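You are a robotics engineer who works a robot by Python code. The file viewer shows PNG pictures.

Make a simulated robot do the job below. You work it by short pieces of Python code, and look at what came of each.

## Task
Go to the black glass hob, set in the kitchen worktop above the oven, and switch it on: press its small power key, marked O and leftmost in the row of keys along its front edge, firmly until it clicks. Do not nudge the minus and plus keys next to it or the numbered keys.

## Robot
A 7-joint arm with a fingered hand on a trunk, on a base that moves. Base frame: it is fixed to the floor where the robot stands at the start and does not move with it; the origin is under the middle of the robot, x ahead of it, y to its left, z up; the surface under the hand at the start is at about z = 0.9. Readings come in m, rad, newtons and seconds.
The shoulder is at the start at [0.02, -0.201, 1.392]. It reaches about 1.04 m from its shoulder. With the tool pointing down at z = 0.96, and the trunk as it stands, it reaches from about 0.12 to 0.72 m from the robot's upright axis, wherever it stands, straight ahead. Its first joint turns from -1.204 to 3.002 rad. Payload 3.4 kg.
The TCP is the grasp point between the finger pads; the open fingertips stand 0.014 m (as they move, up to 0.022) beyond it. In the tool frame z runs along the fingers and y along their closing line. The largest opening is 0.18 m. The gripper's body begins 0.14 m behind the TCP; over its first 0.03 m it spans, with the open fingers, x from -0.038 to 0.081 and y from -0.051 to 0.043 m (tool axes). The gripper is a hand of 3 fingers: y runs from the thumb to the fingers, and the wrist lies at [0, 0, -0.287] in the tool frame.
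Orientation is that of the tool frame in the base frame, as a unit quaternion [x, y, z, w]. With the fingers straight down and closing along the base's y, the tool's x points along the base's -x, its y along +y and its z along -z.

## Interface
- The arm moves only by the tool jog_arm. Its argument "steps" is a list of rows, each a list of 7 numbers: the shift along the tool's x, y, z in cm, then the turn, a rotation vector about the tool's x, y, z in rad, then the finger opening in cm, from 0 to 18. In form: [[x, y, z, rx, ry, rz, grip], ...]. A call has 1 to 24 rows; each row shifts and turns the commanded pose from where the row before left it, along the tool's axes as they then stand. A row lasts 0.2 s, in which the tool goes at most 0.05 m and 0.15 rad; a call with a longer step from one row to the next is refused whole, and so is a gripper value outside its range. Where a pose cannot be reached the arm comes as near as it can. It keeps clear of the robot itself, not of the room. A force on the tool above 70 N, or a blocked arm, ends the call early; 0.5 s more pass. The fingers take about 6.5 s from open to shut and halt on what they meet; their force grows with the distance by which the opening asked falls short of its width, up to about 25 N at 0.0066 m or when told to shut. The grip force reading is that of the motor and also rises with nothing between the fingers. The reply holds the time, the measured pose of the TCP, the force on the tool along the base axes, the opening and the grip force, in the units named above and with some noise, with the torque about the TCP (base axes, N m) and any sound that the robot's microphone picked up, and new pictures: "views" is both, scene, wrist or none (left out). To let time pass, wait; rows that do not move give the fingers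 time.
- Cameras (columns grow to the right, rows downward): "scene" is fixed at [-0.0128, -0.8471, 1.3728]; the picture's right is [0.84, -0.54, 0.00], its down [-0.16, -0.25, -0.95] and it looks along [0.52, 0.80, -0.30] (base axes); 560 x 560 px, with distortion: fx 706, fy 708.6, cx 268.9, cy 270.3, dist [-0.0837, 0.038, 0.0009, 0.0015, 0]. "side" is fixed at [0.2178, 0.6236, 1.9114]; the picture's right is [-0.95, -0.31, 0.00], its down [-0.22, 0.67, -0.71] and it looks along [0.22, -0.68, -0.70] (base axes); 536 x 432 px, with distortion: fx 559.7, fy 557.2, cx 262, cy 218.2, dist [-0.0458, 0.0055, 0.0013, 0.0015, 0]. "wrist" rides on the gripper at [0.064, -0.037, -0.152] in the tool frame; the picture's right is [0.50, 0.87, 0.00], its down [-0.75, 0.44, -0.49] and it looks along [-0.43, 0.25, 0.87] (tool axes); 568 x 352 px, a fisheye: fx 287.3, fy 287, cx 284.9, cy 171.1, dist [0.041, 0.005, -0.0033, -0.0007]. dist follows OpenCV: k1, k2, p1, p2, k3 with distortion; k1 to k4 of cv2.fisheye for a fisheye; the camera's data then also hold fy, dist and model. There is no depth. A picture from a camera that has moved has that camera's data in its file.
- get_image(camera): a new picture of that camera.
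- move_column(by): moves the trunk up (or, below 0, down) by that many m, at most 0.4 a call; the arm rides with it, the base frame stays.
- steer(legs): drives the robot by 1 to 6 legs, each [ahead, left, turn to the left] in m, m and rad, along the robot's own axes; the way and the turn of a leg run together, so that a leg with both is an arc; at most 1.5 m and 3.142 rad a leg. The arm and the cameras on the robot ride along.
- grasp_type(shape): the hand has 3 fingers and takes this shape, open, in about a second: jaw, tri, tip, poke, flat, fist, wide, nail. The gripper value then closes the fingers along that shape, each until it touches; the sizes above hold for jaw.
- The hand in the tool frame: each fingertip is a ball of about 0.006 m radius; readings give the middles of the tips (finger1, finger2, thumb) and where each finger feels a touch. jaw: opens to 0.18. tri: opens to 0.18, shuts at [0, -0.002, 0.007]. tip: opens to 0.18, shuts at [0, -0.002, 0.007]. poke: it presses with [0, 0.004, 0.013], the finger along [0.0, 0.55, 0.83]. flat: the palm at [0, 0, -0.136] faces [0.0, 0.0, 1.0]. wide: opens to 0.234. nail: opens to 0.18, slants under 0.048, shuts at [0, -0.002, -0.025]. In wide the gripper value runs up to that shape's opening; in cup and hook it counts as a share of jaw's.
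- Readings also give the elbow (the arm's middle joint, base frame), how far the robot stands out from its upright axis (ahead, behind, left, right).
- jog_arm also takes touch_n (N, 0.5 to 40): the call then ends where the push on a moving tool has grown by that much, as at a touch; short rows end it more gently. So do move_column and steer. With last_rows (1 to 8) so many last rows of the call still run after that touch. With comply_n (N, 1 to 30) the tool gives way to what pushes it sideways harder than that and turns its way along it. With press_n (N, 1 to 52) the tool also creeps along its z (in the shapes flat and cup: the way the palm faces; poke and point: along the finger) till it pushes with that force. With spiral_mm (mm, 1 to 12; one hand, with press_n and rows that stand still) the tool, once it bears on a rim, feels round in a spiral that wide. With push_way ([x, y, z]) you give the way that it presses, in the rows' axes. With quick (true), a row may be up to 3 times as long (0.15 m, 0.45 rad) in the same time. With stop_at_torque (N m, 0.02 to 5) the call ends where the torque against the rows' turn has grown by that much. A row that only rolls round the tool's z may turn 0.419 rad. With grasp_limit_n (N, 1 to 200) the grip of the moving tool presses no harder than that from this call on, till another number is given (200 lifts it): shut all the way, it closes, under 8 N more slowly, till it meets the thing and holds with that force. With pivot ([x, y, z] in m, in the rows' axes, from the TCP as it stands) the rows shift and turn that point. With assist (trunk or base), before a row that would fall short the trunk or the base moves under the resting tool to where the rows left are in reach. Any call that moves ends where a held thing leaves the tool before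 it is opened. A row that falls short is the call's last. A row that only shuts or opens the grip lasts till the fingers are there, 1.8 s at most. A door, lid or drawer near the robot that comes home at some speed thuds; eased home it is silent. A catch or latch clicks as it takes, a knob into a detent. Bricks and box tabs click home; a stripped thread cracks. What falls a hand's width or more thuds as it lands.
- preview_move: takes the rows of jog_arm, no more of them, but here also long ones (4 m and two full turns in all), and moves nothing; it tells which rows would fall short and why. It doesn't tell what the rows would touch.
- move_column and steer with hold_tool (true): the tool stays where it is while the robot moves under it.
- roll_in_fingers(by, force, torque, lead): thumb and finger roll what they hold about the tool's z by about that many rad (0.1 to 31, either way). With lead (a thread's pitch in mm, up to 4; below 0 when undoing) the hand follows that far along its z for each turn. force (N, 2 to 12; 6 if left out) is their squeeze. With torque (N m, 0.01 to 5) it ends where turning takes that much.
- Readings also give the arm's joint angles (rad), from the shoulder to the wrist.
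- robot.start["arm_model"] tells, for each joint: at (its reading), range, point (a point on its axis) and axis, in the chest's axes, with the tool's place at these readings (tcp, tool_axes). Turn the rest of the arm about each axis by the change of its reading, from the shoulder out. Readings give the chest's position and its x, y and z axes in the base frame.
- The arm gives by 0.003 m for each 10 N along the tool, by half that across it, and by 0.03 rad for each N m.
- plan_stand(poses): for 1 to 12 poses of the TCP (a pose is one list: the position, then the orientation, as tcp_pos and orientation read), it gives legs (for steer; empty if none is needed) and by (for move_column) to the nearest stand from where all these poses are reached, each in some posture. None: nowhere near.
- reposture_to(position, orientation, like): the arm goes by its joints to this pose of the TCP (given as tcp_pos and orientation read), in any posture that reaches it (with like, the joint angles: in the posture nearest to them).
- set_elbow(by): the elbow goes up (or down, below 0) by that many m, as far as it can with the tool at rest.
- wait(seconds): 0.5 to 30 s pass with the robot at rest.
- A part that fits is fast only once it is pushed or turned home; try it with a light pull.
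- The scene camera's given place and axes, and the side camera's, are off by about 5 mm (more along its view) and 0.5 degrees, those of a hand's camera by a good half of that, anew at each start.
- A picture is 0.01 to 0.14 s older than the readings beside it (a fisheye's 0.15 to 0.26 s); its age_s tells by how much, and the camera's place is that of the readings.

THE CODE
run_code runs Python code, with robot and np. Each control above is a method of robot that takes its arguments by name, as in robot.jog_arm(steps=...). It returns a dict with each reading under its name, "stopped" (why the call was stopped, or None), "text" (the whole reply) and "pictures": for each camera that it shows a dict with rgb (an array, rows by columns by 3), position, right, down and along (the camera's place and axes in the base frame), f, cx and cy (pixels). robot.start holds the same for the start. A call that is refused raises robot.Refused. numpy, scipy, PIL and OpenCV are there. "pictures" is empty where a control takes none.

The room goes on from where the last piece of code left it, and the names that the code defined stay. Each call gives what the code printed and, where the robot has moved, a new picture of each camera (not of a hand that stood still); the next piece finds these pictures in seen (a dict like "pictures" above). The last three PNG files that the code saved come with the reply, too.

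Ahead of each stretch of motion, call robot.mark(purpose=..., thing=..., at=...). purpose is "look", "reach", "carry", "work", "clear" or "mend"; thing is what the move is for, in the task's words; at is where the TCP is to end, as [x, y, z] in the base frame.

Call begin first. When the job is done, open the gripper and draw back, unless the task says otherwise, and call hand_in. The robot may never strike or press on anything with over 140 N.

Request:
begin()

```text
The code runs in /workdir/runs/start0.
clock: 0.0
tcp_pos: [0.3951, -0.4872, 1.2102]
orientation: [0.001, 1.0, 0.0, 0.0]
force: [0.6, -0.1, -0.3]
torque: [0.01, 0.01, -0.01]
finger_gap: 0.1801
grasp_force: 0.1
shape: jaw
fingertips: [[0.0831, 0.0479, 0.0076], [-0.0827, 0.0485, 0.0071], [-0.0008, -0.0963, 0.0068]]
joint angles: [1.325, 1.557, -1.004, 2.122, 1.733, -1.847, -0.984]
elbow: [0.0546, -0.5846, 1.4005]
trunk travel left (down, up): [-0.497, 0.045]
robot x, y, heading: [-0.0021, -0.0024, -0.0]
stands out: [0.488, 0.278, 0.246, 0.665]
chest position: [0.0021, -0.0088, 1.3913]
chest axes: [[1.0, 0.0, -0.0027], [0.0, 1.0, 0.0061], [0.0027, -0.0061, 1.0]]
at 0 s; pictures: scene, wrist, side
```

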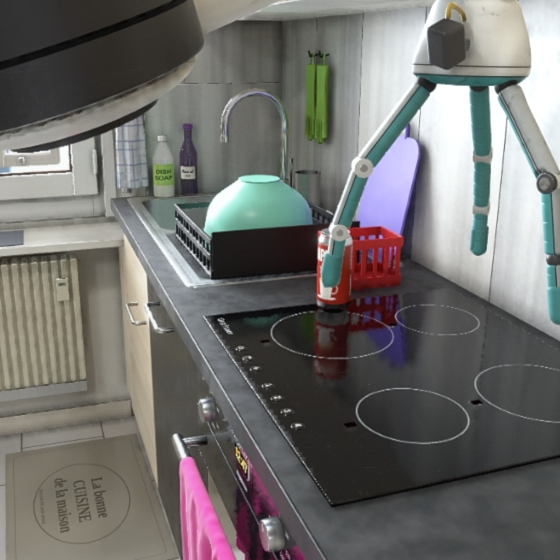

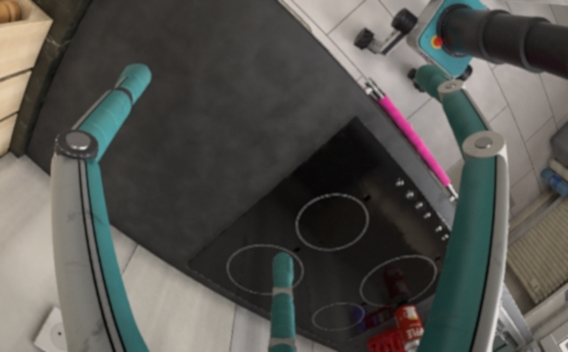

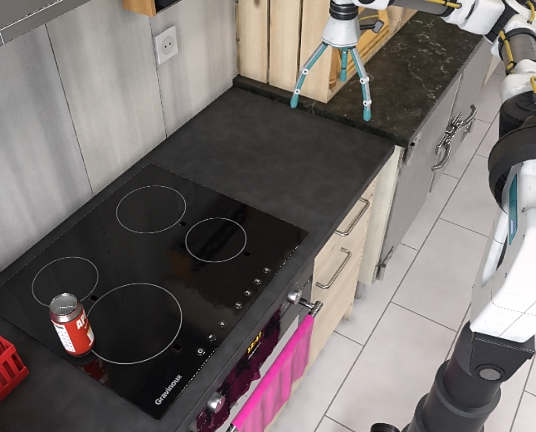

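```python
from PIL import Image
import cv2
print(robot.start.keys())
P=robot.start['pictures']
for k,v in P.items():
    print(k,{a:b for a,b in v.items() if a!='rgb'})
print(robot.start['arm_model'])
def crop(rgb,box,s,name):
    im=Image.fromarray(np.asarray(rgb).astype(np.uint8)).crop(box)
    im=im.resize((im.width*s,im.height*s),Image.BICUBIC); im.save(name)
crop(P['scene']['rgb'],(200,300,340,450),7,'a.png')
crop(P['side']['rgb'],(150,250,300,410),7,'b.png')
```

```text
dict_keys(['stopped', 'text', 'clock', 'tcp_pos', 'orientation', 'force', 'torque', 'finger_gap', 'grasp_force', 'shape', 'fingertips', 'joint angles', 'elbow', 'trunk travel left (down, up)', 'robot x, y, heading', 'stands out', 'chest position', 'chest axes', 'pictures', 'arm_model'])
scene {'position': array([-0.0128, -0.8471,  1.3728]), 'right': array([ 0.841 , -0.5411,  0.    ]), 'down': array([-0.1632, -0.2537, -0.9534]), 'along': array([ 0.5159,  0.8018, -0.3017]), 'f': 706.0, 'cx': 268.9, 'cy': 270.3, 'fy': 708.6, 'dist': array([-0.0837,  0.038 ,  0.0009,  0.0015,  0.    ]), 'model': 'radial', 'age_s': 0.102}
wrist {'position': array([ 0.3327, -0.5244,  1.3631]), 'right': array([-4.995e-01,  8.664e-01, -2.000e-04]), 'down': array([0.7545, 0.435 , 0.4913]), 'along': array([ 0.4258,  0.2453, -0.8709]), 'f': 287.3, 'cx': 284.9, 'cy': 171.1, 'fy': 287.0, 'dist': array([ 0.041 ,  0.005 , -0.0033, -0.0007]), 'model': 'fisheye', 'age_s': 0.168}
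side {'position': array([0.2178, 0.6236, 1.9114]), 'right': array([-0.9513, -0.3084,  0.    ]), 'down': array([-0.2169,  0.669 , -0.7109]), 'along': array([ 0.2192, -0.6762, -0.7033]), 'f': 559.7, 'cx': 262.0, 'cy': 218.2, 'fy': 557.2, 'dist': array([-0.0458,  0.0055,  0.0013,  0.0015,  0.    ]), 'model': 'radial', 'age_s': 0.108}
{'at': [1.32401, 1.55631, -1.00269, 2.12284, 1.73381, -1.84673, -0.98419], 'range': [[-1.15192, 2.96706], [-0.40143, 2.56563], [-2.56563, 2.56563], [0.03491, 2.51327], [-2.86234, 2.86234], [-2.00713, 2.00713], [-3.00197, 3.00197]], 'point': [[0.018, -0.1175, 0.0013], [0.018, -0.1924, 0.0018], [0.0196, -0.3079, 0.0021], [0.0539, -0.5768, 0.013], [0.1611, -0.5429, 0.0489], [0.3912, -0.4686, 0.1146], [0.3914, -0.4693, 0.0596]], 'axis': [[0.0, -1.0, 0.0061], [-0.2429, -0.0059, -0.97], [0.0141, -0.9999, 0.0026], [-0.317, -0.002, 0.9484], [0.8001, 0.5364, 0.2686], [0.5539, -0.8325, 0.0123], [0.0035, -0.0125, -0.9999]], 'slides': [False, False, False, False, False, False, False], 'tcp': [0.3922, -0.4721, -0.1726], 'tool_axes': [[-1.0, -0.0006, -0.0035], [-0.0005, 0.9999, -0.0125], [0.0035, -0.0125, -0.9999]]}
at 0 s; pictures: a.png, b.png
```

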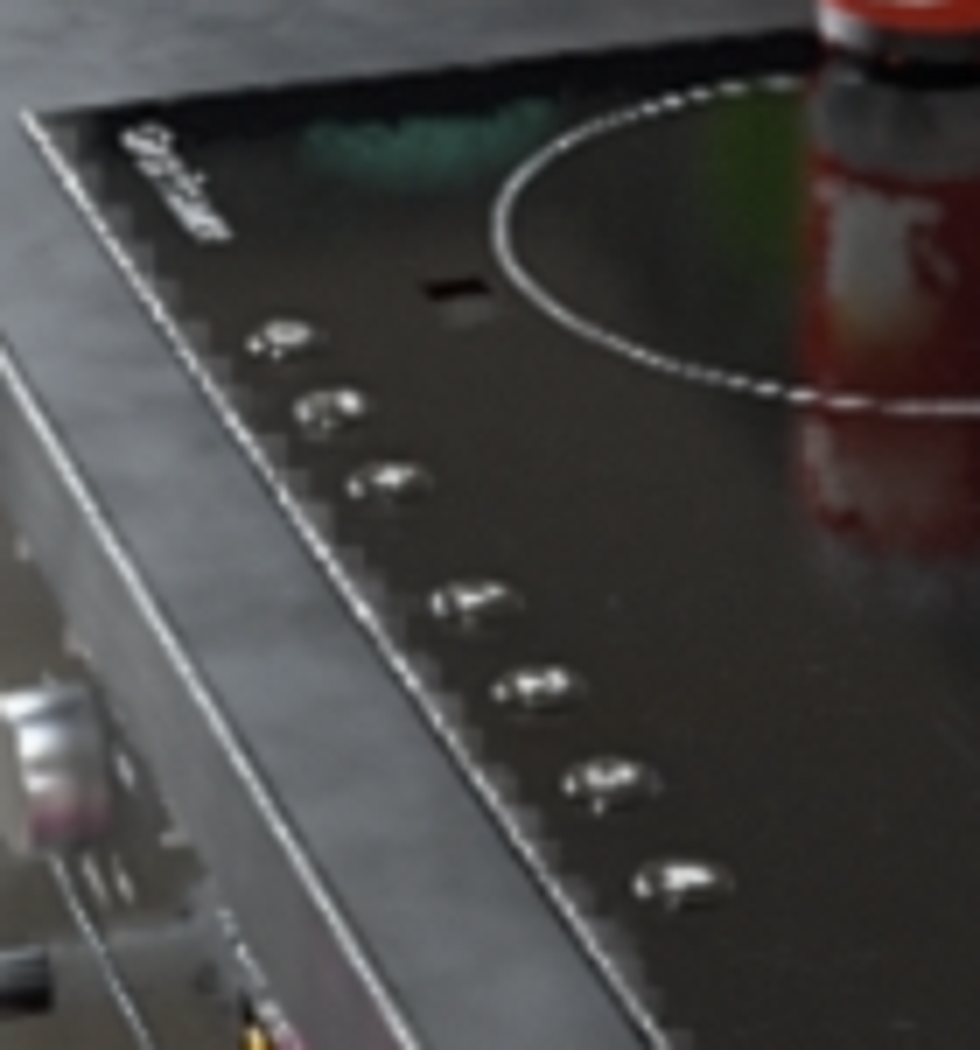

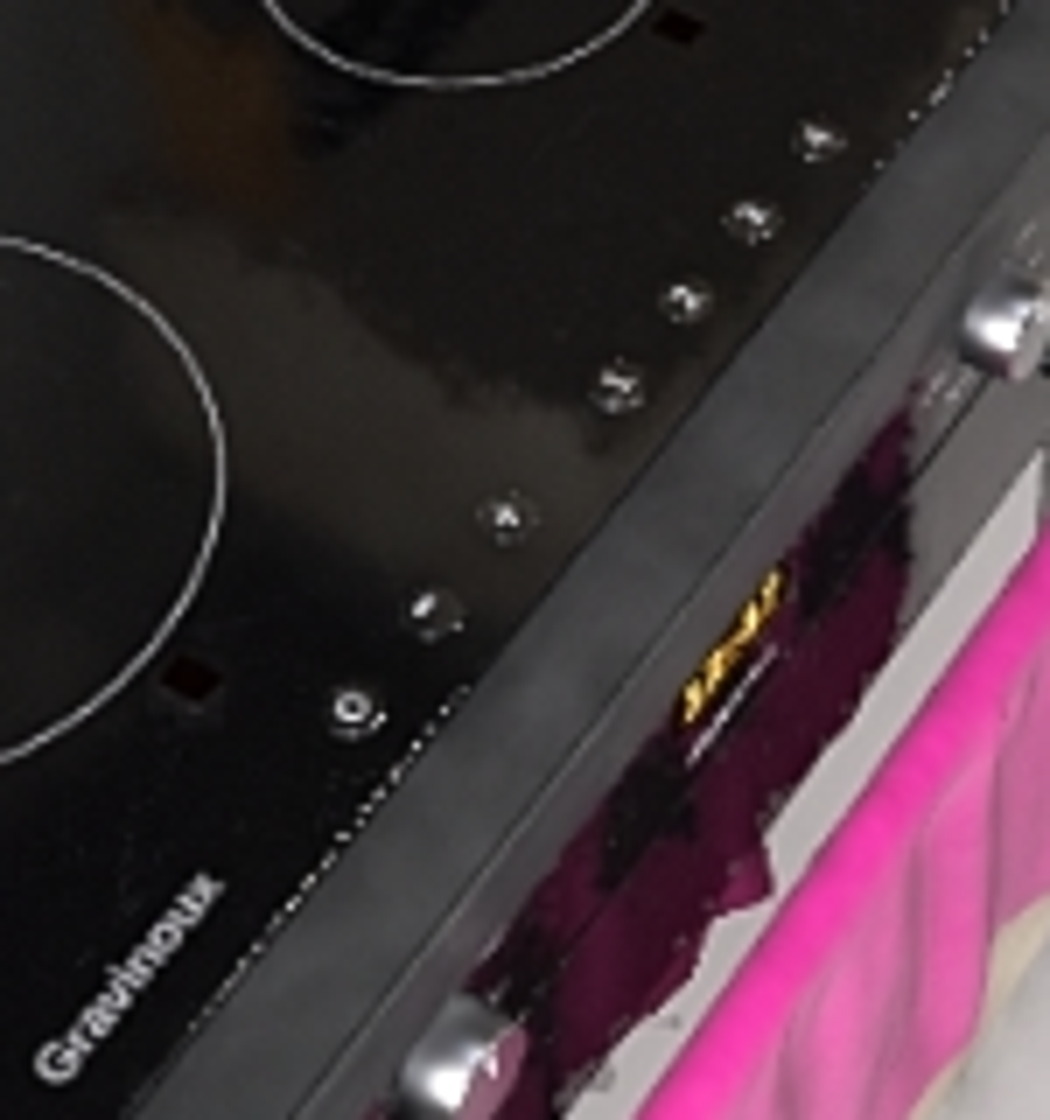

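```python
def Rc(c): return np.stack([c['right'],c['down'],c['along']],1)
def ray(c,uv):
    K=np.array([[c['f'],0,c['cx']],[0,c['fy'],c['cy']],[0,0,1.]])
    p=np.array(uv,float).reshape(1,1,2)
    if c['model']=='fisheye': n=cv2.fisheye.undistortPoints(p,K,np.array(c['dist'],float))
    else: n=cv2.undistortPoints(p,K,np.array(c['dist'],float))
    d=Rc(c)@np.array([*n.ravel(),1]); return np.array(c['position']),d/np.linalg.norm(d)
def proj(c,X):
    K=np.array([[c['f'],0,c['cx']],[0,c['fy'],c['cy']],[0,0,1.]])
    q=((np.array(X,float)-c['position'])@Rc(c)).reshape(-1,1,3)
    if c['model']=='fisheye': u,_=cv2.fisheye.projectPoints(q,np.zeros(3),np.zeros(3),K,np.array(c['dist'],float))
    else: u,_=cv2.projectPoints(q,np.zeros(3),np.zeros(3),K,np.array(c['dist'],float))
    return u.reshape(-1,2).squeeze()
def tri(rs):
    A=np.zeros((3,3));b=np.zeros(3)
    for o,d in rs:
        M=np.eye(3)-np.outer(d,d);A+=M;b+=M@o
    X=np.linalg.solve(A,b)
    return X,[np.linalg.norm(np.cross(X-o,d)) for o,d in rs]
def onz(c,uv,z):
    o,d=ray(c,uv);return o+d*(z-o[2])/d[2]
np.set_printoptions(precision=4,suppress=True)
a=[(288,333),(336,404),(391,478),(478,597),(540,683),(611,774),(685,877)]
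b=[(352,707),(431,611),(506,516),(617,384),(685,299),(752,217),(818,139)]
A=[(200+x/7-.5,300+y/7-.5) for x,y in a];B=[(150+x/7-.5,250+y/7-.5) for x,y in b]
for u,v in zip(A,B):
    X,e=tri([ray(P['scene'],u),ray(P['side'],v)]);print(X,np.array(e),proj(P['wrist'],X))
for u,v in [((203,316),(159,420)),((332,506),(309,232))]:
    X,e=tri([ray(P['scene'],u),ray(P['side'],v)]);print('corner',X,np.array(e),proj(P['wrist'],X))
print('can',onz(P['scene'],(333,306),.905),onz(P['side'],(79,346),.905))
crop(P['wrist']['rgb'],(340,100,480,260),7,'a.png')
crop(P['side']['rgb'],(270,0,400,130),7,'b.png')
crop(P['scene']['rgb'],(300,180,560,340),4,'c.png')
from scipy.spatial.transform import Rotation as Ro
R0=Ro.from_quat(robot.start['orientation'])
for t in robot.start['fingertips']:
    X=np.array(robot.start['tcp_pos'])+R0.apply(t)
    print(X,[proj(P[k],X) for k in P])
```

```text
[0.5279 0.0708 0.9071] [0.005 0.005] [453.5094 244.4563]
[0.518  0.0322 0.9064] [0.0052 0.0052] [447.4386 236.7449]
[ 0.5087 -0.0069  0.9062] [0.0054 0.0054] [440.5897 228.6508]
[ 0.4937 -0.0649  0.9058] [0.005 0.005] [429.5748 215.0765]
[ 0.4841 -0.1034  0.9057] [0.0053 0.0053] [421.3384 205.347 ]
[ 0.4746 -0.1423  0.9058] [0.0049 0.0049] [412.1678 194.8381]
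[ 0.4646 -0.1815  0.9051] [0.0047 0.0047] [402.1008 183.0674]
corner [0.5439 0.2335 0.9047] [0.0051 0.0051] [479.941  264.3625]
corner [ 0.402  -0.3366  0.8986] [0.0042 0.0042] [359.2652 116.4847]
can [0.7684 0.1425 0.905 ] [0.7779 0.1363 0.905 ]
[ 0.3121 -0.4391  1.2026] [array([336.737 , 277.7569]), array([427.2396,  74.3194]), array([369.3619, 116.1434])]
[ 0.4779 -0.4389  1.2031] [array([481.9236, 246.0013]), array([286.9318, 256.8413]), array([297.2118, 103.1629])]
[ 0.3957 -0.5835  1.2034] [array([565.0445, 311.7567]), array([144.3629,  74.9015]), array([345.7012,  77.6825])]
at 0 s; pictures: a.png, b.png, c.png
```

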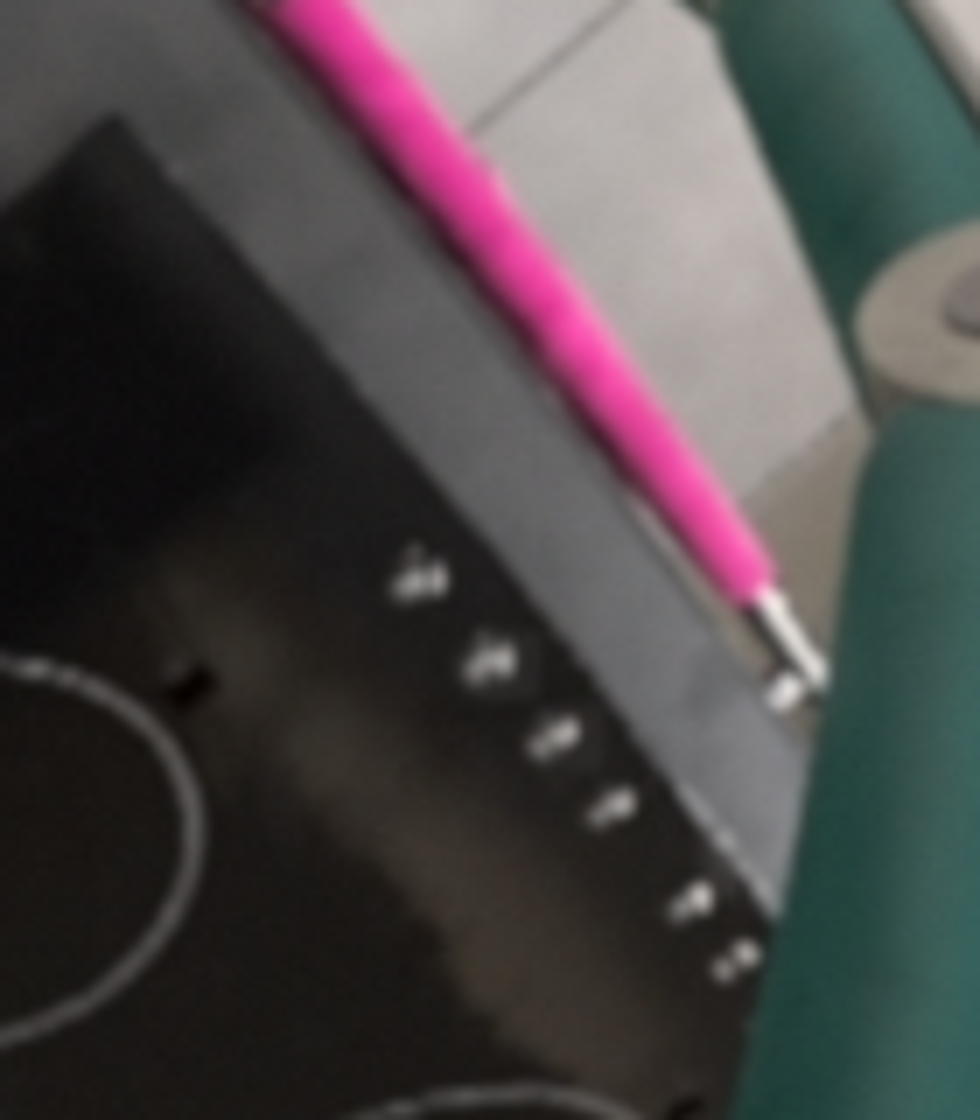

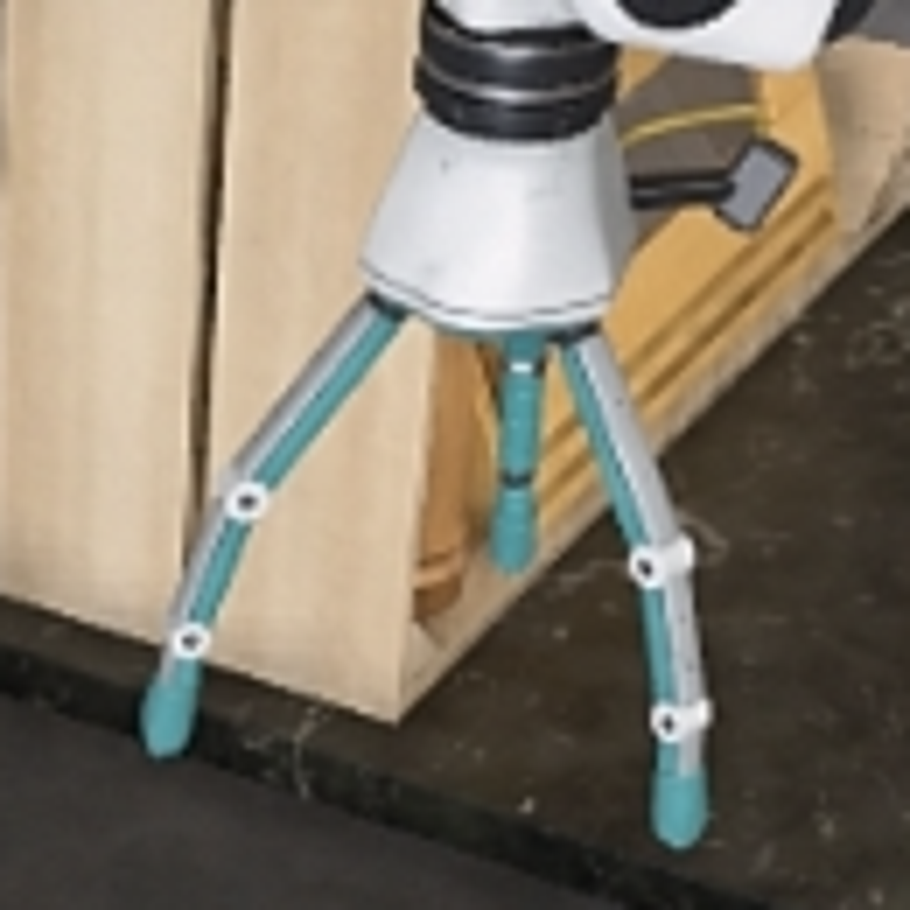

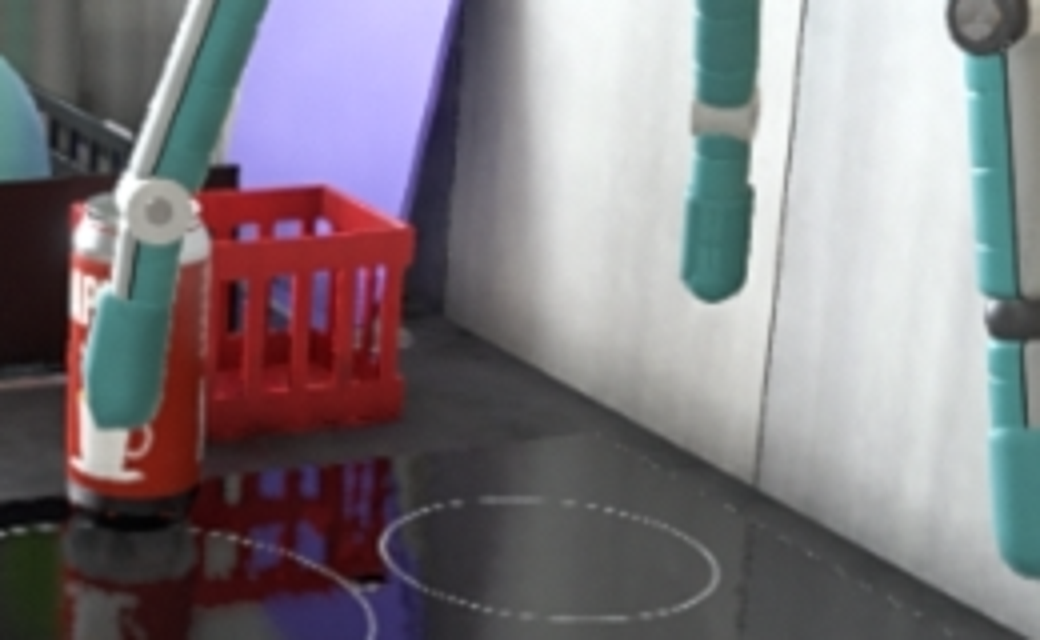

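```python
from scipy.optimize import least_squares
tips=[np.array(robot.start['tcp_pos'])+R0.apply(t) for t in robot.start['fingertips']]
W=[(340+x/7-.5,100+y/7-.5) for x,y in [(742,955),(697,897),(619,802),(561,733),(497,659),(428,577)]]
obs=[('scene',i,u) for i,u in enumerate(A)]+[('side',i,u) for i,u in enumerate(B)]+[('wrist',i+1,u) for i,u in enumerate(W)]
known=[('side',tips[0],(366.6,117.1)),('side',tips[1],(292.9,104.5)),('side',tips[2],(342.8,78.5)),('scene',tips[0],(330,279)),('scene',tips[1],(478,248.5))]
def adj(c,p):
    c=dict(c);R=Ro.from_rotvec(p[3:]);c['position']=c['position']+p[:3]
    for k in('right','down','along'):c[k]=R.apply(c[k])
    return c
names=['scene','side','wrist']
def res(x):
    C={n:adj(P[n],x[6*i:6*i+6]) for i,n in enumerate(names)};X=x[18:].reshape(-1,3);r=[]
    for n,i,u in obs:r+=list((proj(C[n],X[i])-u)/.5)
    for n,Y,u in known:r+=list((proj(C[n],Y)-u)/1.2)
    for i,s in enumerate([1,1,.7]):r+=list(x[6*i:6*i+3]/(.005*s))+list(x[6*i+3:6*i+6]/(.0087*s))
    r+=list((X[:,2]-X[:,2].mean())/.0003)
    return np.array(r)
X0=np.array([tri([ray(P['scene'],u),ray(P['side'],v)])[0] for u,v in zip(A,B)])
s=least_squares(res,np.r_[np.zeros(18),X0.ravel()],x_scale=.005)
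print(s.cost,s.x[:18].reshape(3,6),s.x[18:].reshape(-1,3),np.sqrt(np.diag(np.linalg.inv(s.jac.T@s.jac)))[18:21])
CAL={n:s.x[6*i:6*i+6] for i,n in enumerate(names)};KEYS=s.x[18:].reshape(-1,3)
key=KEYS[0]
tipT=np.array([0,.004,.013]);fd=np.array([0,.55,.83]);fd/=np.linalg.norm(fd)
Rd=Ro.from_quat([0,1,0,0])
def ori(yaw,tilt=np.arctan2(.55,.83)): return Ro.from_euler('z',yaw,degrees=True)*Rd*Ro.from_rotvec([tilt,0,0])
def rows_from(poses,p,R,g):
    out=[]
    for q,S in poses:
        out.append([*(R.inv().apply(q-p)*100),*(R.inv()*S).as_rotvec(),g]);p,R=q,S
    return [[float(v) for v in r] for r in out]
def line(p,R,q,S,n,ease=True):
    rv=(R.inv()*S).as_rotvec();out=[]
    for i in range(1,n+1):
        t=i/n
        if ease:t=t*t*(3-2*t)
        out.append((p+(q-p)*t,R*Ro.from_rotvec(rv*t)))
    return out
p0=np.array(robot.start['tcp_pos'])
for yaw in (45,76,100):
    S=ori(yaw);print(yaw,S.apply(fd))
    q=key-S.apply(tipT)
    ps=line(p0,R0,q+[0,0,.06],S,20)+[(q,S)]
    print(robot.preview_move(steps=rows_from(ps,p0,R0,18))['text'])
```

```text
2.985607598793842 [[ 0.0041  0.0012 -0.0002 -0.0022 -0.0043 -0.0023]
 [-0.0016 -0.0012 -0.0002 -0.0023  0.0017 -0.0033]
 [-0.0002 -0.0006  0.0006  0.0015 -0.0004  0.0014]] [[ 0.5277  0.064   0.9083]
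 [ 0.5175  0.0254  0.9082]
 [ 0.5077 -0.0136  0.9082]
 [ 0.4927 -0.0716  0.9082]
 [ 0.4829 -0.1099  0.9082]
 [ 0.4734 -0.1486  0.9083]
 [ 0.4631 -0.1877  0.9082]] [0.0029 0.0027 0.0021]
45 [-0.  0. -1.]
every row is in reach
fingertips at the last pose, as now bent (base frame): [[0.439, 0.035, 0.89], [0.556, 0.153, 0.89], [0.583, 0.009, 0.97]]
76 [-0. -0. -1.]
every row is in reach
fingertips at the last pose, as now bent (base frame): [[0.467, -0.006, 0.89], [0.507, 0.156, 0.89], [0.604, 0.046, 0.97]]
100 [-0.  0. -1.]
every row is in reach
fingertips at the last pose, as now bent (base frame): [[0.501, -0.023, 0.89], [0.472, 0.14, 0.89], [0.605, 0.08, 0.97]]
at 0 s; pictures: scene, wrist, side
```

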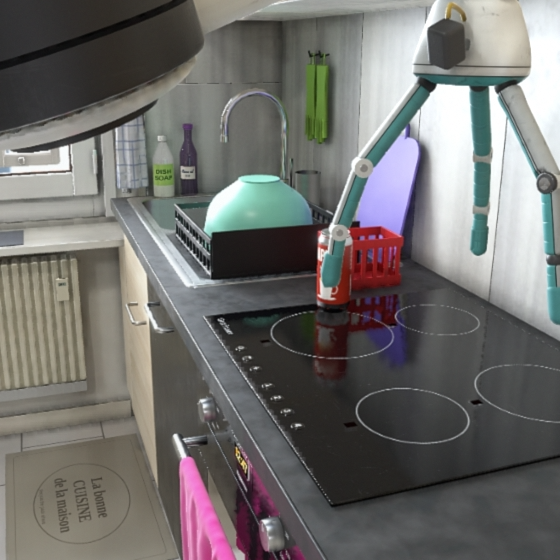

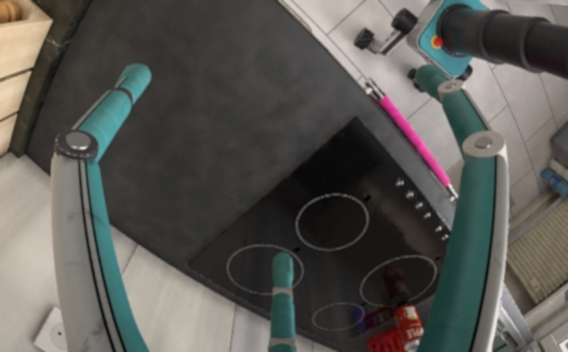

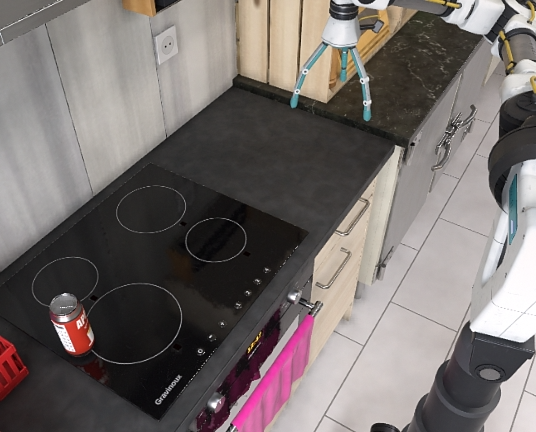

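```python
S=ori(60);hover=key+[0,0,.05]-S.apply(tipT)
robot.mark(purpose='reach',thing='power key of the hob',at=hover.tolist())
r=robot.grasp_type(shape='poke');print(r['text'])
```

```text
clock: 1.6
tcp_pos: [0.3949, -0.487, 1.2101]
orientation: [0.001, 1.0, 0.0, -0.001]
force: [0.2, 0.3, -0.4]
torque: [0.0, 0.0, -0.04]
finger_gap: 0.0
grasp_force: 0.0
shape: poke
fingertips: [[0.0122, 0.0068, -0.0448], [-0.0123, 0.0074, -0.042], [-0.0002, 0.0062, 0.0066]]
joint angles: [1.323, 1.557, -1.002, 2.122, 1.735, -1.847, -0.984]
elbow: [0.0546, -0.5846, 1.4005]
trunk travel left (down, up): [-0.497, 0.045]
robot x, y, heading: [-0.0021, -0.0024, -0.0]
stands out: [0.48, 0.278, 0.246, 0.665]
chest position: [0.0021, -0.0088, 1.3913]
chest axes: [[1.0, 0.0, -0.0027], [0.0, 1.0, 0.0061], [0.0027, -0.0061, 1.0]]
at 2 s; pictures: scene, wrist, side
```

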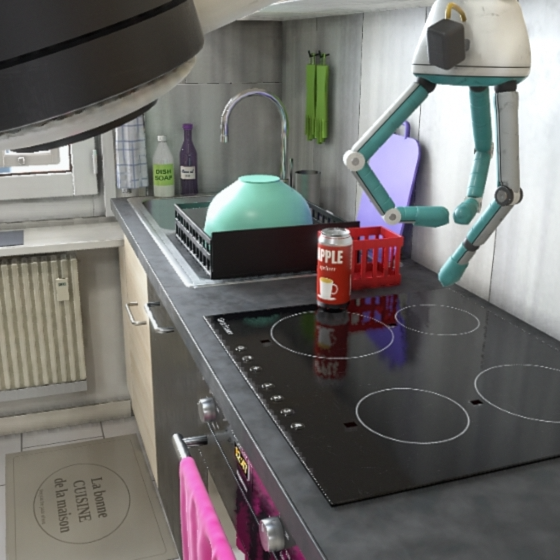

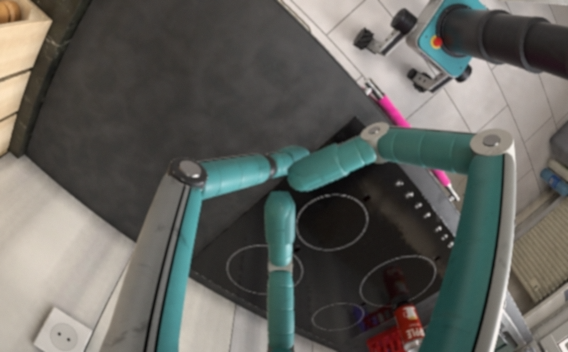

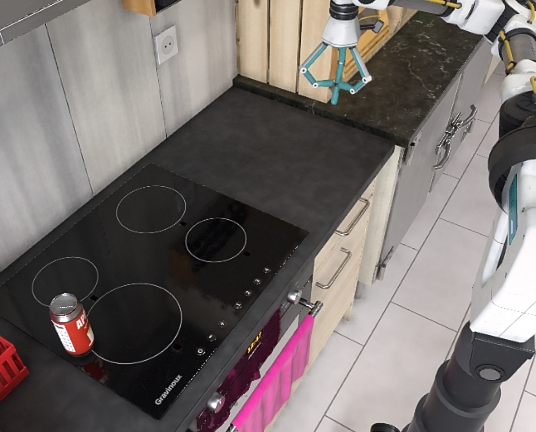

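```python
pics1=dict(seen);r1=r
ball=np.array([0,.0062,.0066])
p=np.array(r['tcp_pos']);R=Ro.from_quat(r['orientation'])
def wcam(q,S):
    c=dict(P['wrist']);c['position']=q+S.apply(R0.inv().apply(c['position']-p0))
    for k in('right','down','along'):c[k]=(S*R0.inv()).apply(c[k])
    return c
S=ori(60,np.radians(30))
for off in ([0,0,.05],[-.005,-.03,.05],[-.005,-.04,.06],[0,-.04,.055],[-.01,-.05,.07]):
    q=key+off-S.apply(ball);print(off,proj(wcam(q,S),KEYS[:4]).round().tolist())
def bez(p,c,q,R,S,n):
    rv=(R.inv()*S).as_rotvec();out=[]
    for i in range(1,n+1):
        t=i/n;t=t*t*(3-2*t)
        out.append(((1-t)**2*p+2*t*(1-t)*c+t*t*q,R*Ro.from_rotvec(rv*t)))
    return out
q=key+[0,-.04,.055]-S.apply(ball)
rows=rows_from(bez(p,q+[-.02,-.17,.16],q,R,S,20),p,R,0)
print(np.linalg.norm(np.array(rows)[:,:3],axis=1).max(),np.linalg.norm(np.array(rows)[:,3:6],axis=1).max())
print(robot.preview_move(steps=rows)['text'])
```

```text
[0, 0, 0.05] [[321.0, 142.0], [338.0, 92.0], [355.0, 41.0], [378.0, -32.0]]
[-0.005, -0.03, 0.05] [[312.0, 178.0], [329.0, 131.0], [345.0, 81.0], [370.0, 5.0]]
[-0.005, -0.04, 0.06] [[315.0, 186.0], [331.0, 143.0], [348.0, 95.0], [372.0, 21.0]]
[0, -0.04, 0.055] [[319.0, 189.0], [336.0, 144.0], [352.0, 95.0], [377.0, 20.0]]
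[-0.01, -0.05, 0.07] [[313.0, 193.0], [328.0, 152.0], [343.0, 107.0], [367.0, 37.0]]
4.471646307867644 0.0868625267894179
every row is in reach
fingertips at the last pose, as now bent (base frame): [[0.498, 0.028, 1.008], [0.511, 0.048, 1.007], [0.527, 0.025, 0.965]]
at 2 s; pictures: scene, wrist, side
```

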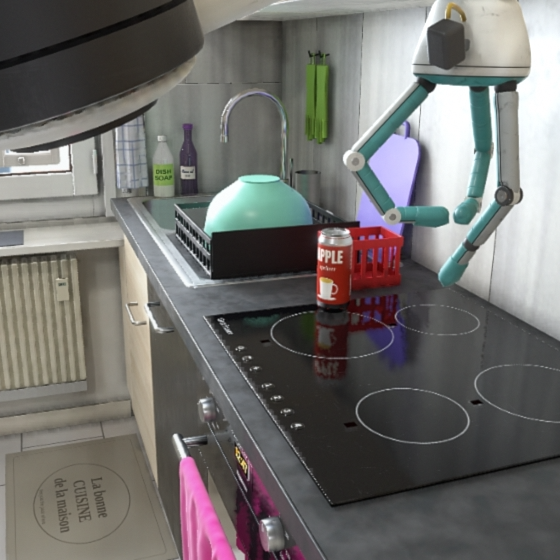

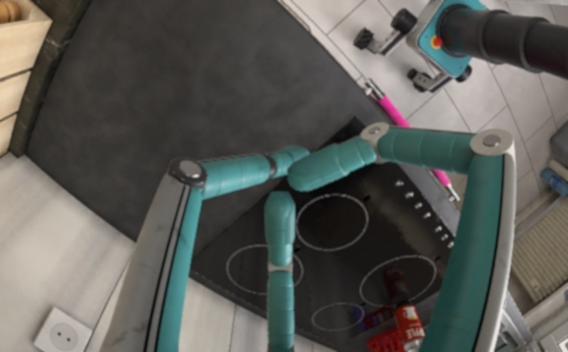

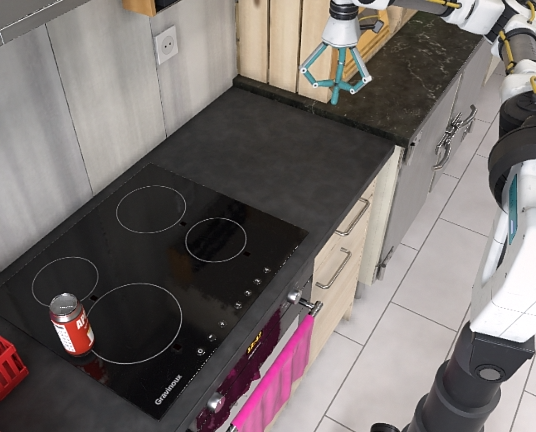

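```python
q=key+[0,-.05,.06]-S.apply(ball)
rows=rows_from(bez(p,q+[-.01,-.15,.15],q,R,S,20),p,R,0)
robot.mark(purpose='reach',thing='power key of the hob',at=q.tolist())
r=robot.jog_arm(steps=rows);print(r['text']);print(q,S.as_quat())
```

```text
clock: 6.8
tcp_pos: [0.5277, 0.0134, 0.9785]
orientation: [-0.486, 0.835, -0.224, 0.131]
force: [-0.6, 0.2, 0.2]
torque: [0.0, 0.0, 0.01]
finger_gap: 0.0
grasp_force: 0.1
shape: poke
fingertips: [[0.0134, 0.0084, -0.0458], [-0.0144, 0.0084, -0.047], [0.0002, 0.0005, 0.0074]]
joint angles: [1.353, 0.265, -1.881, 1.986, 0.836, -1.696, -0.805]
elbow: [0.3911, -0.2732, 1.2991]
joints allow a turn about the tool's z of: [4.189, -2.618]
trunk travel left (down, up): [-0.497, 0.045]
robot x, y, heading: [-0.0021, -0.0024, -0.0]
stands out: [0.55, 0.278, 0.246, 0.345]
chest position: [0.0054, -0.0034, 1.3922]
chest axes: [[1.0, 0.0, -0.0042], [0.0, 1.0, 0.0023], [0.0042, -0.0023, 1.0]]
[0.5294 0.013  0.9771] [-0.483   0.8365 -0.2241  0.1294]
at 7 s; pictures: scene, wrist, side
```

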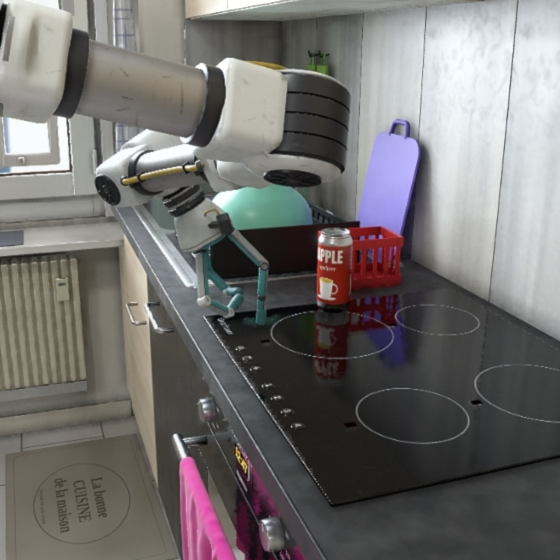

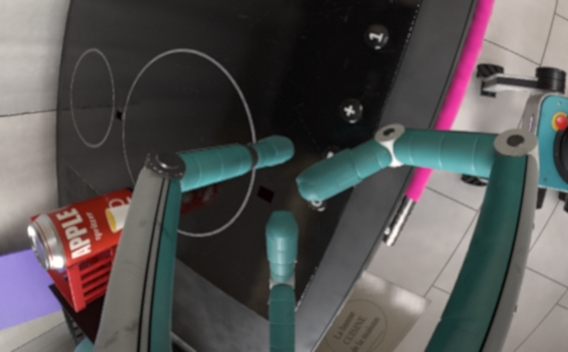

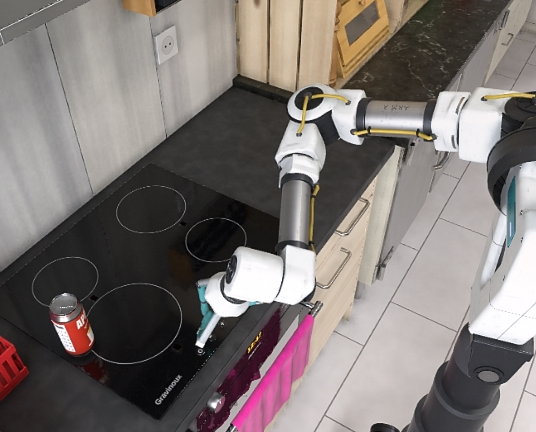

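```python
r2=r
P2={}
for n in names:
    g=robot.get_image(camera=n);P2[n]=g['pictures'][n];print(g['text'][:600])
print({a:b for a,b in P2['wrist'].items() if a!='rgb'})
print(proj(P2['wrist'],KEYS[:4]))
crop(P2['wrist']['rgb'],(250,10,410,250),5,'a.png')
crop(P2['scene']['rgb'],(190,260,310,400),7,'b.png')
crop(P2['side']['rgb'],(170,270,270,370),8,'c.png')
tb=np.array(r['tcp_pos'])+Ro.from_quat(r['orientation']).apply(r['fingertips'][2])
print(tb,proj(adj(P2['scene'],CAL['scene']),tb),proj(adj(P2['side'],CAL['side']),tb),proj(P2['wrist'],tb))
```

```text
taken
taken
taken
{'position': array([ 0.4588, -0.0199,  1.1288]), 'right': array([-0.8987, -0.064 , -0.434 ]), 'down': array([-0.1693,  0.9633,  0.2085]), 'along': array([ 0.4048,  0.2609, -0.8764]), 'f': 287.3, 'cx': 284.9, 'cy': 171.1, 'fy': 287.0, 'dist': array([ 0.041 ,  0.005 , -0.0033, -0.0007]), 'model': 'fisheye', 'age_s': 0.184}
[[318.3076 198.3592]
 [334.7216 155.8087]
 [351.5524 108.6345]
 [376.9063  35.0897]]
[0.5305 0.0116 0.9718] [259.2629 320.4981] [205.7236 312.2654] [287.7004 147.3435]
at 7 s; pictures: a.png, b.png, c.png
```

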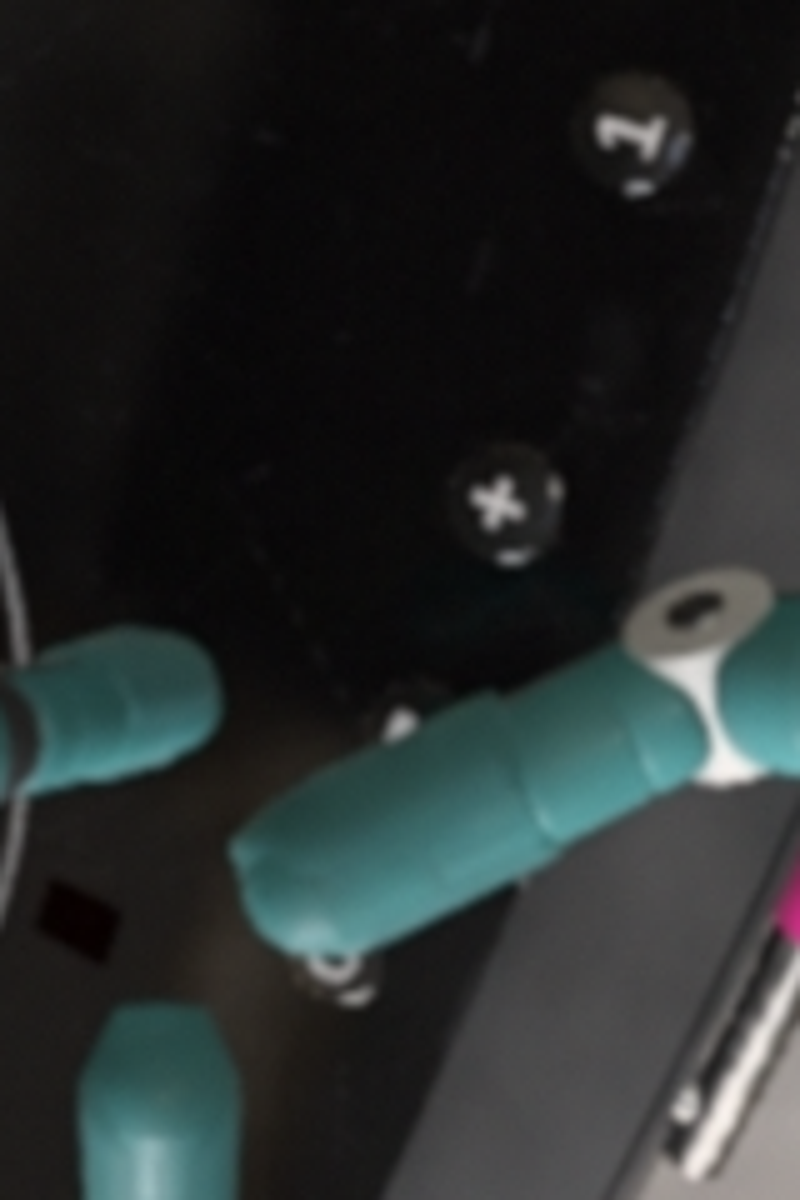

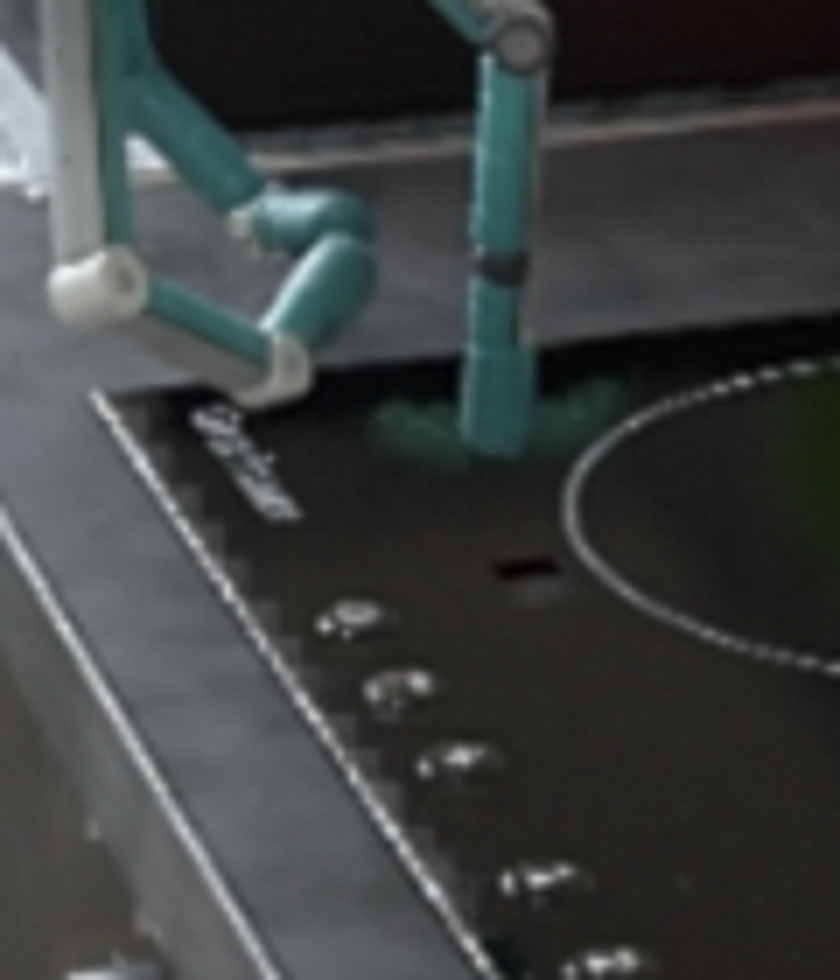

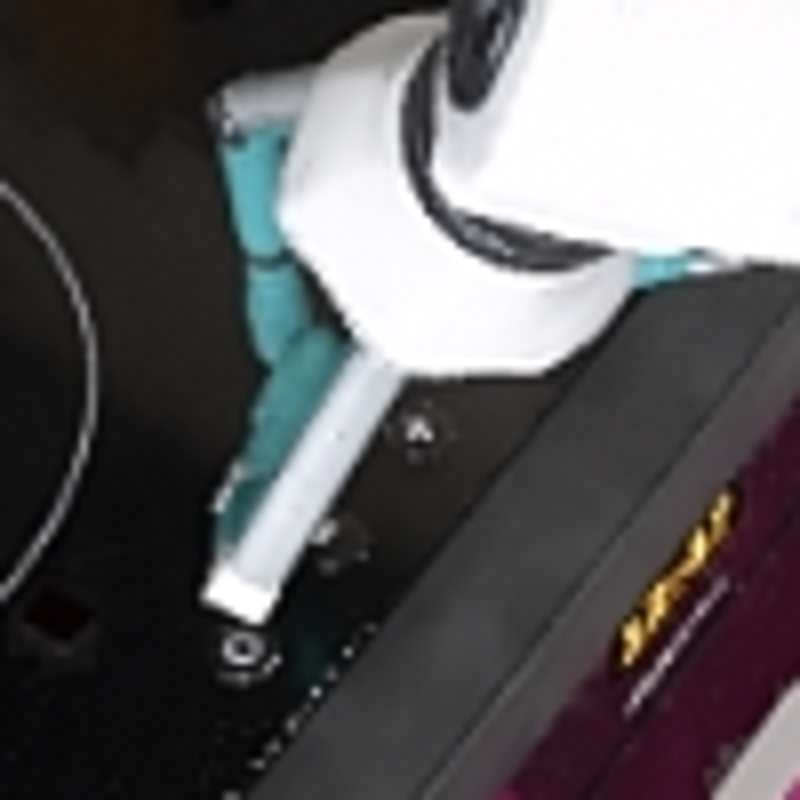

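```python
def adjl(c,p):
    M=Rc(c);return adj(c,np.r_[M@p[:3],M@p[3:]])
obs2=obs+[('w2',0,(316.1,201.1)),('w2',2,(348.9,109.9)),('w2',3,(375.5,36.5))]
known2=known+[('w2',tb,(283.5,147.9)),('scene',tb,(260.2,320.6))]
def res2(x):
    C={n:adjl(P[n],x[6*i:6*i+6]) for i,n in enumerate(names)};C['w2']=adjl(P2['wrist'],x[12:18]);X=x[18:].reshape(-1,3);r=[]
    for n,i,u in obs2:r+=list((proj(C[n],X[i])-u)/.6)
    for n,Y,u in known2:r+=list((proj(C[n],Y)-u)/1.3)
    for i,s in enumerate([1,1,.6]):r+=list(x[6*i:6*i+3]/(.005*s))+list(x[6*i+3:6*i+6]/(.0087*s))
    r+=list((X[:,2]-X[:,2].mean())/.0003)
    return np.array(r)
s2=least_squares(res2,np.r_[np.zeros(18),KEYS.ravel()],x_scale=.005)
print(s2.cost,s2.x[:18].reshape(3,6),s2.x[18:].reshape(-1,3),np.sqrt(np.diag(np.linalg.inv(s2.jac.T@s2.jac)))[18:21])
key=s2.x[18:21]
cw=adjl(P2['wrist'],s2.x[12:18])
print('key diameter',np.linalg.norm(onz(cw,(250+448/5,110),key[2])-onz(cw,(250+565/5,110),key[2])))
```

```text
3.7706353141110323 [[ 0.0037 -0.0007  0.0026  0.001   0.0018 -0.0019]
 [ 0.0015 -0.0001 -0.0009  0.0013  0.0045 -0.0005]
 [ 0.0022 -0.0007  0.0004 -0.0019  0.001   0.0003]] [[ 0.5268  0.0659  0.9085]
 [ 0.5167  0.0266  0.9085]
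 [ 0.5072 -0.0126  0.9085]
 [ 0.4916 -0.0704  0.9085]
 [ 0.482  -0.1088  0.9085]
 [ 0.4726 -0.1475  0.9085]
 [ 0.4623 -0.1866  0.9085]] [0.0011 0.001  0.0016]
key diameter 0.018434354792748634
at 7 s; pictures: none, as the robot has not moved
```

```python
ball=np.array([0,.0006,.0075])
p=np.array(r['tcp_pos']);R=Ro.from_quat(r['orientation'])
q=key+[0,0,.006+.011]-R.apply(ball)
rows=rows_from(bez(p,q+[0,-.005,.025],q,R,R,5),p,R,0)
robot.mark(purpose='reach',thing='power key of the hob',at=q.tolist())
r=robot.jog_arm(steps=rows,views='both');print(r['text'])
tb3=np.array(r['tcp_pos'])+Ro.from_quat(r['orientation']).apply(r['fingertips'][2]);print(tb3,tb3-key)
P3={n:robot.get_image(camera=n)['pictures'][n] for n in names}
crop(P3['wrist']['rgb'],(230,60,390,220),5,'a.png')
crop(P3['scene']['rgb'],(190,290,290,390),8,'b.png')
crop(P3['side']['rgb'],(160,300,260,400),8,'c.png')
```

```text
clock: 8.1
tcp_pos: [0.5243, 0.0701, 0.9339]
orientation: [-0.486, 0.835, -0.224, 0.131]
force: [-0.5, -0.3, -0.5]
torque: [-0.03, 0.01, 0.01]
finger_gap: 0.0
grasp_force: 0.2
shape: poke
fingertips: [[0.0134, 0.0084, -0.0458], [-0.0144, 0.0084, -0.047], [0.0002, 0.0005, 0.0074]]
joint angles: [1.278, 0.113, -1.916, 1.81, 0.803, -1.663, -0.784]
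elbow: [0.3854, -0.2156, 1.2691]
joints allow a turn about the tool's z of: [4.887, -2.618]
trunk travel left (down, up): [-0.497, 0.045]
robot x, y, heading: [-0.0021, -0.0024, -0.0]
stands out: [0.546, 0.278, 0.246, 0.287]
chest position: [0.0061, -0.002, 1.3902]
chest axes: [[1.0, 0.0, -0.0042], [0.0, 1.0, 0.0017], [0.0042, -0.0017, 1.0]]
[0.5271 0.0683 0.9272] [0.0002 0.0024 0.0187]
at 8 s; pictures: scene, wrist, side, a.png, b.png, c.png
```

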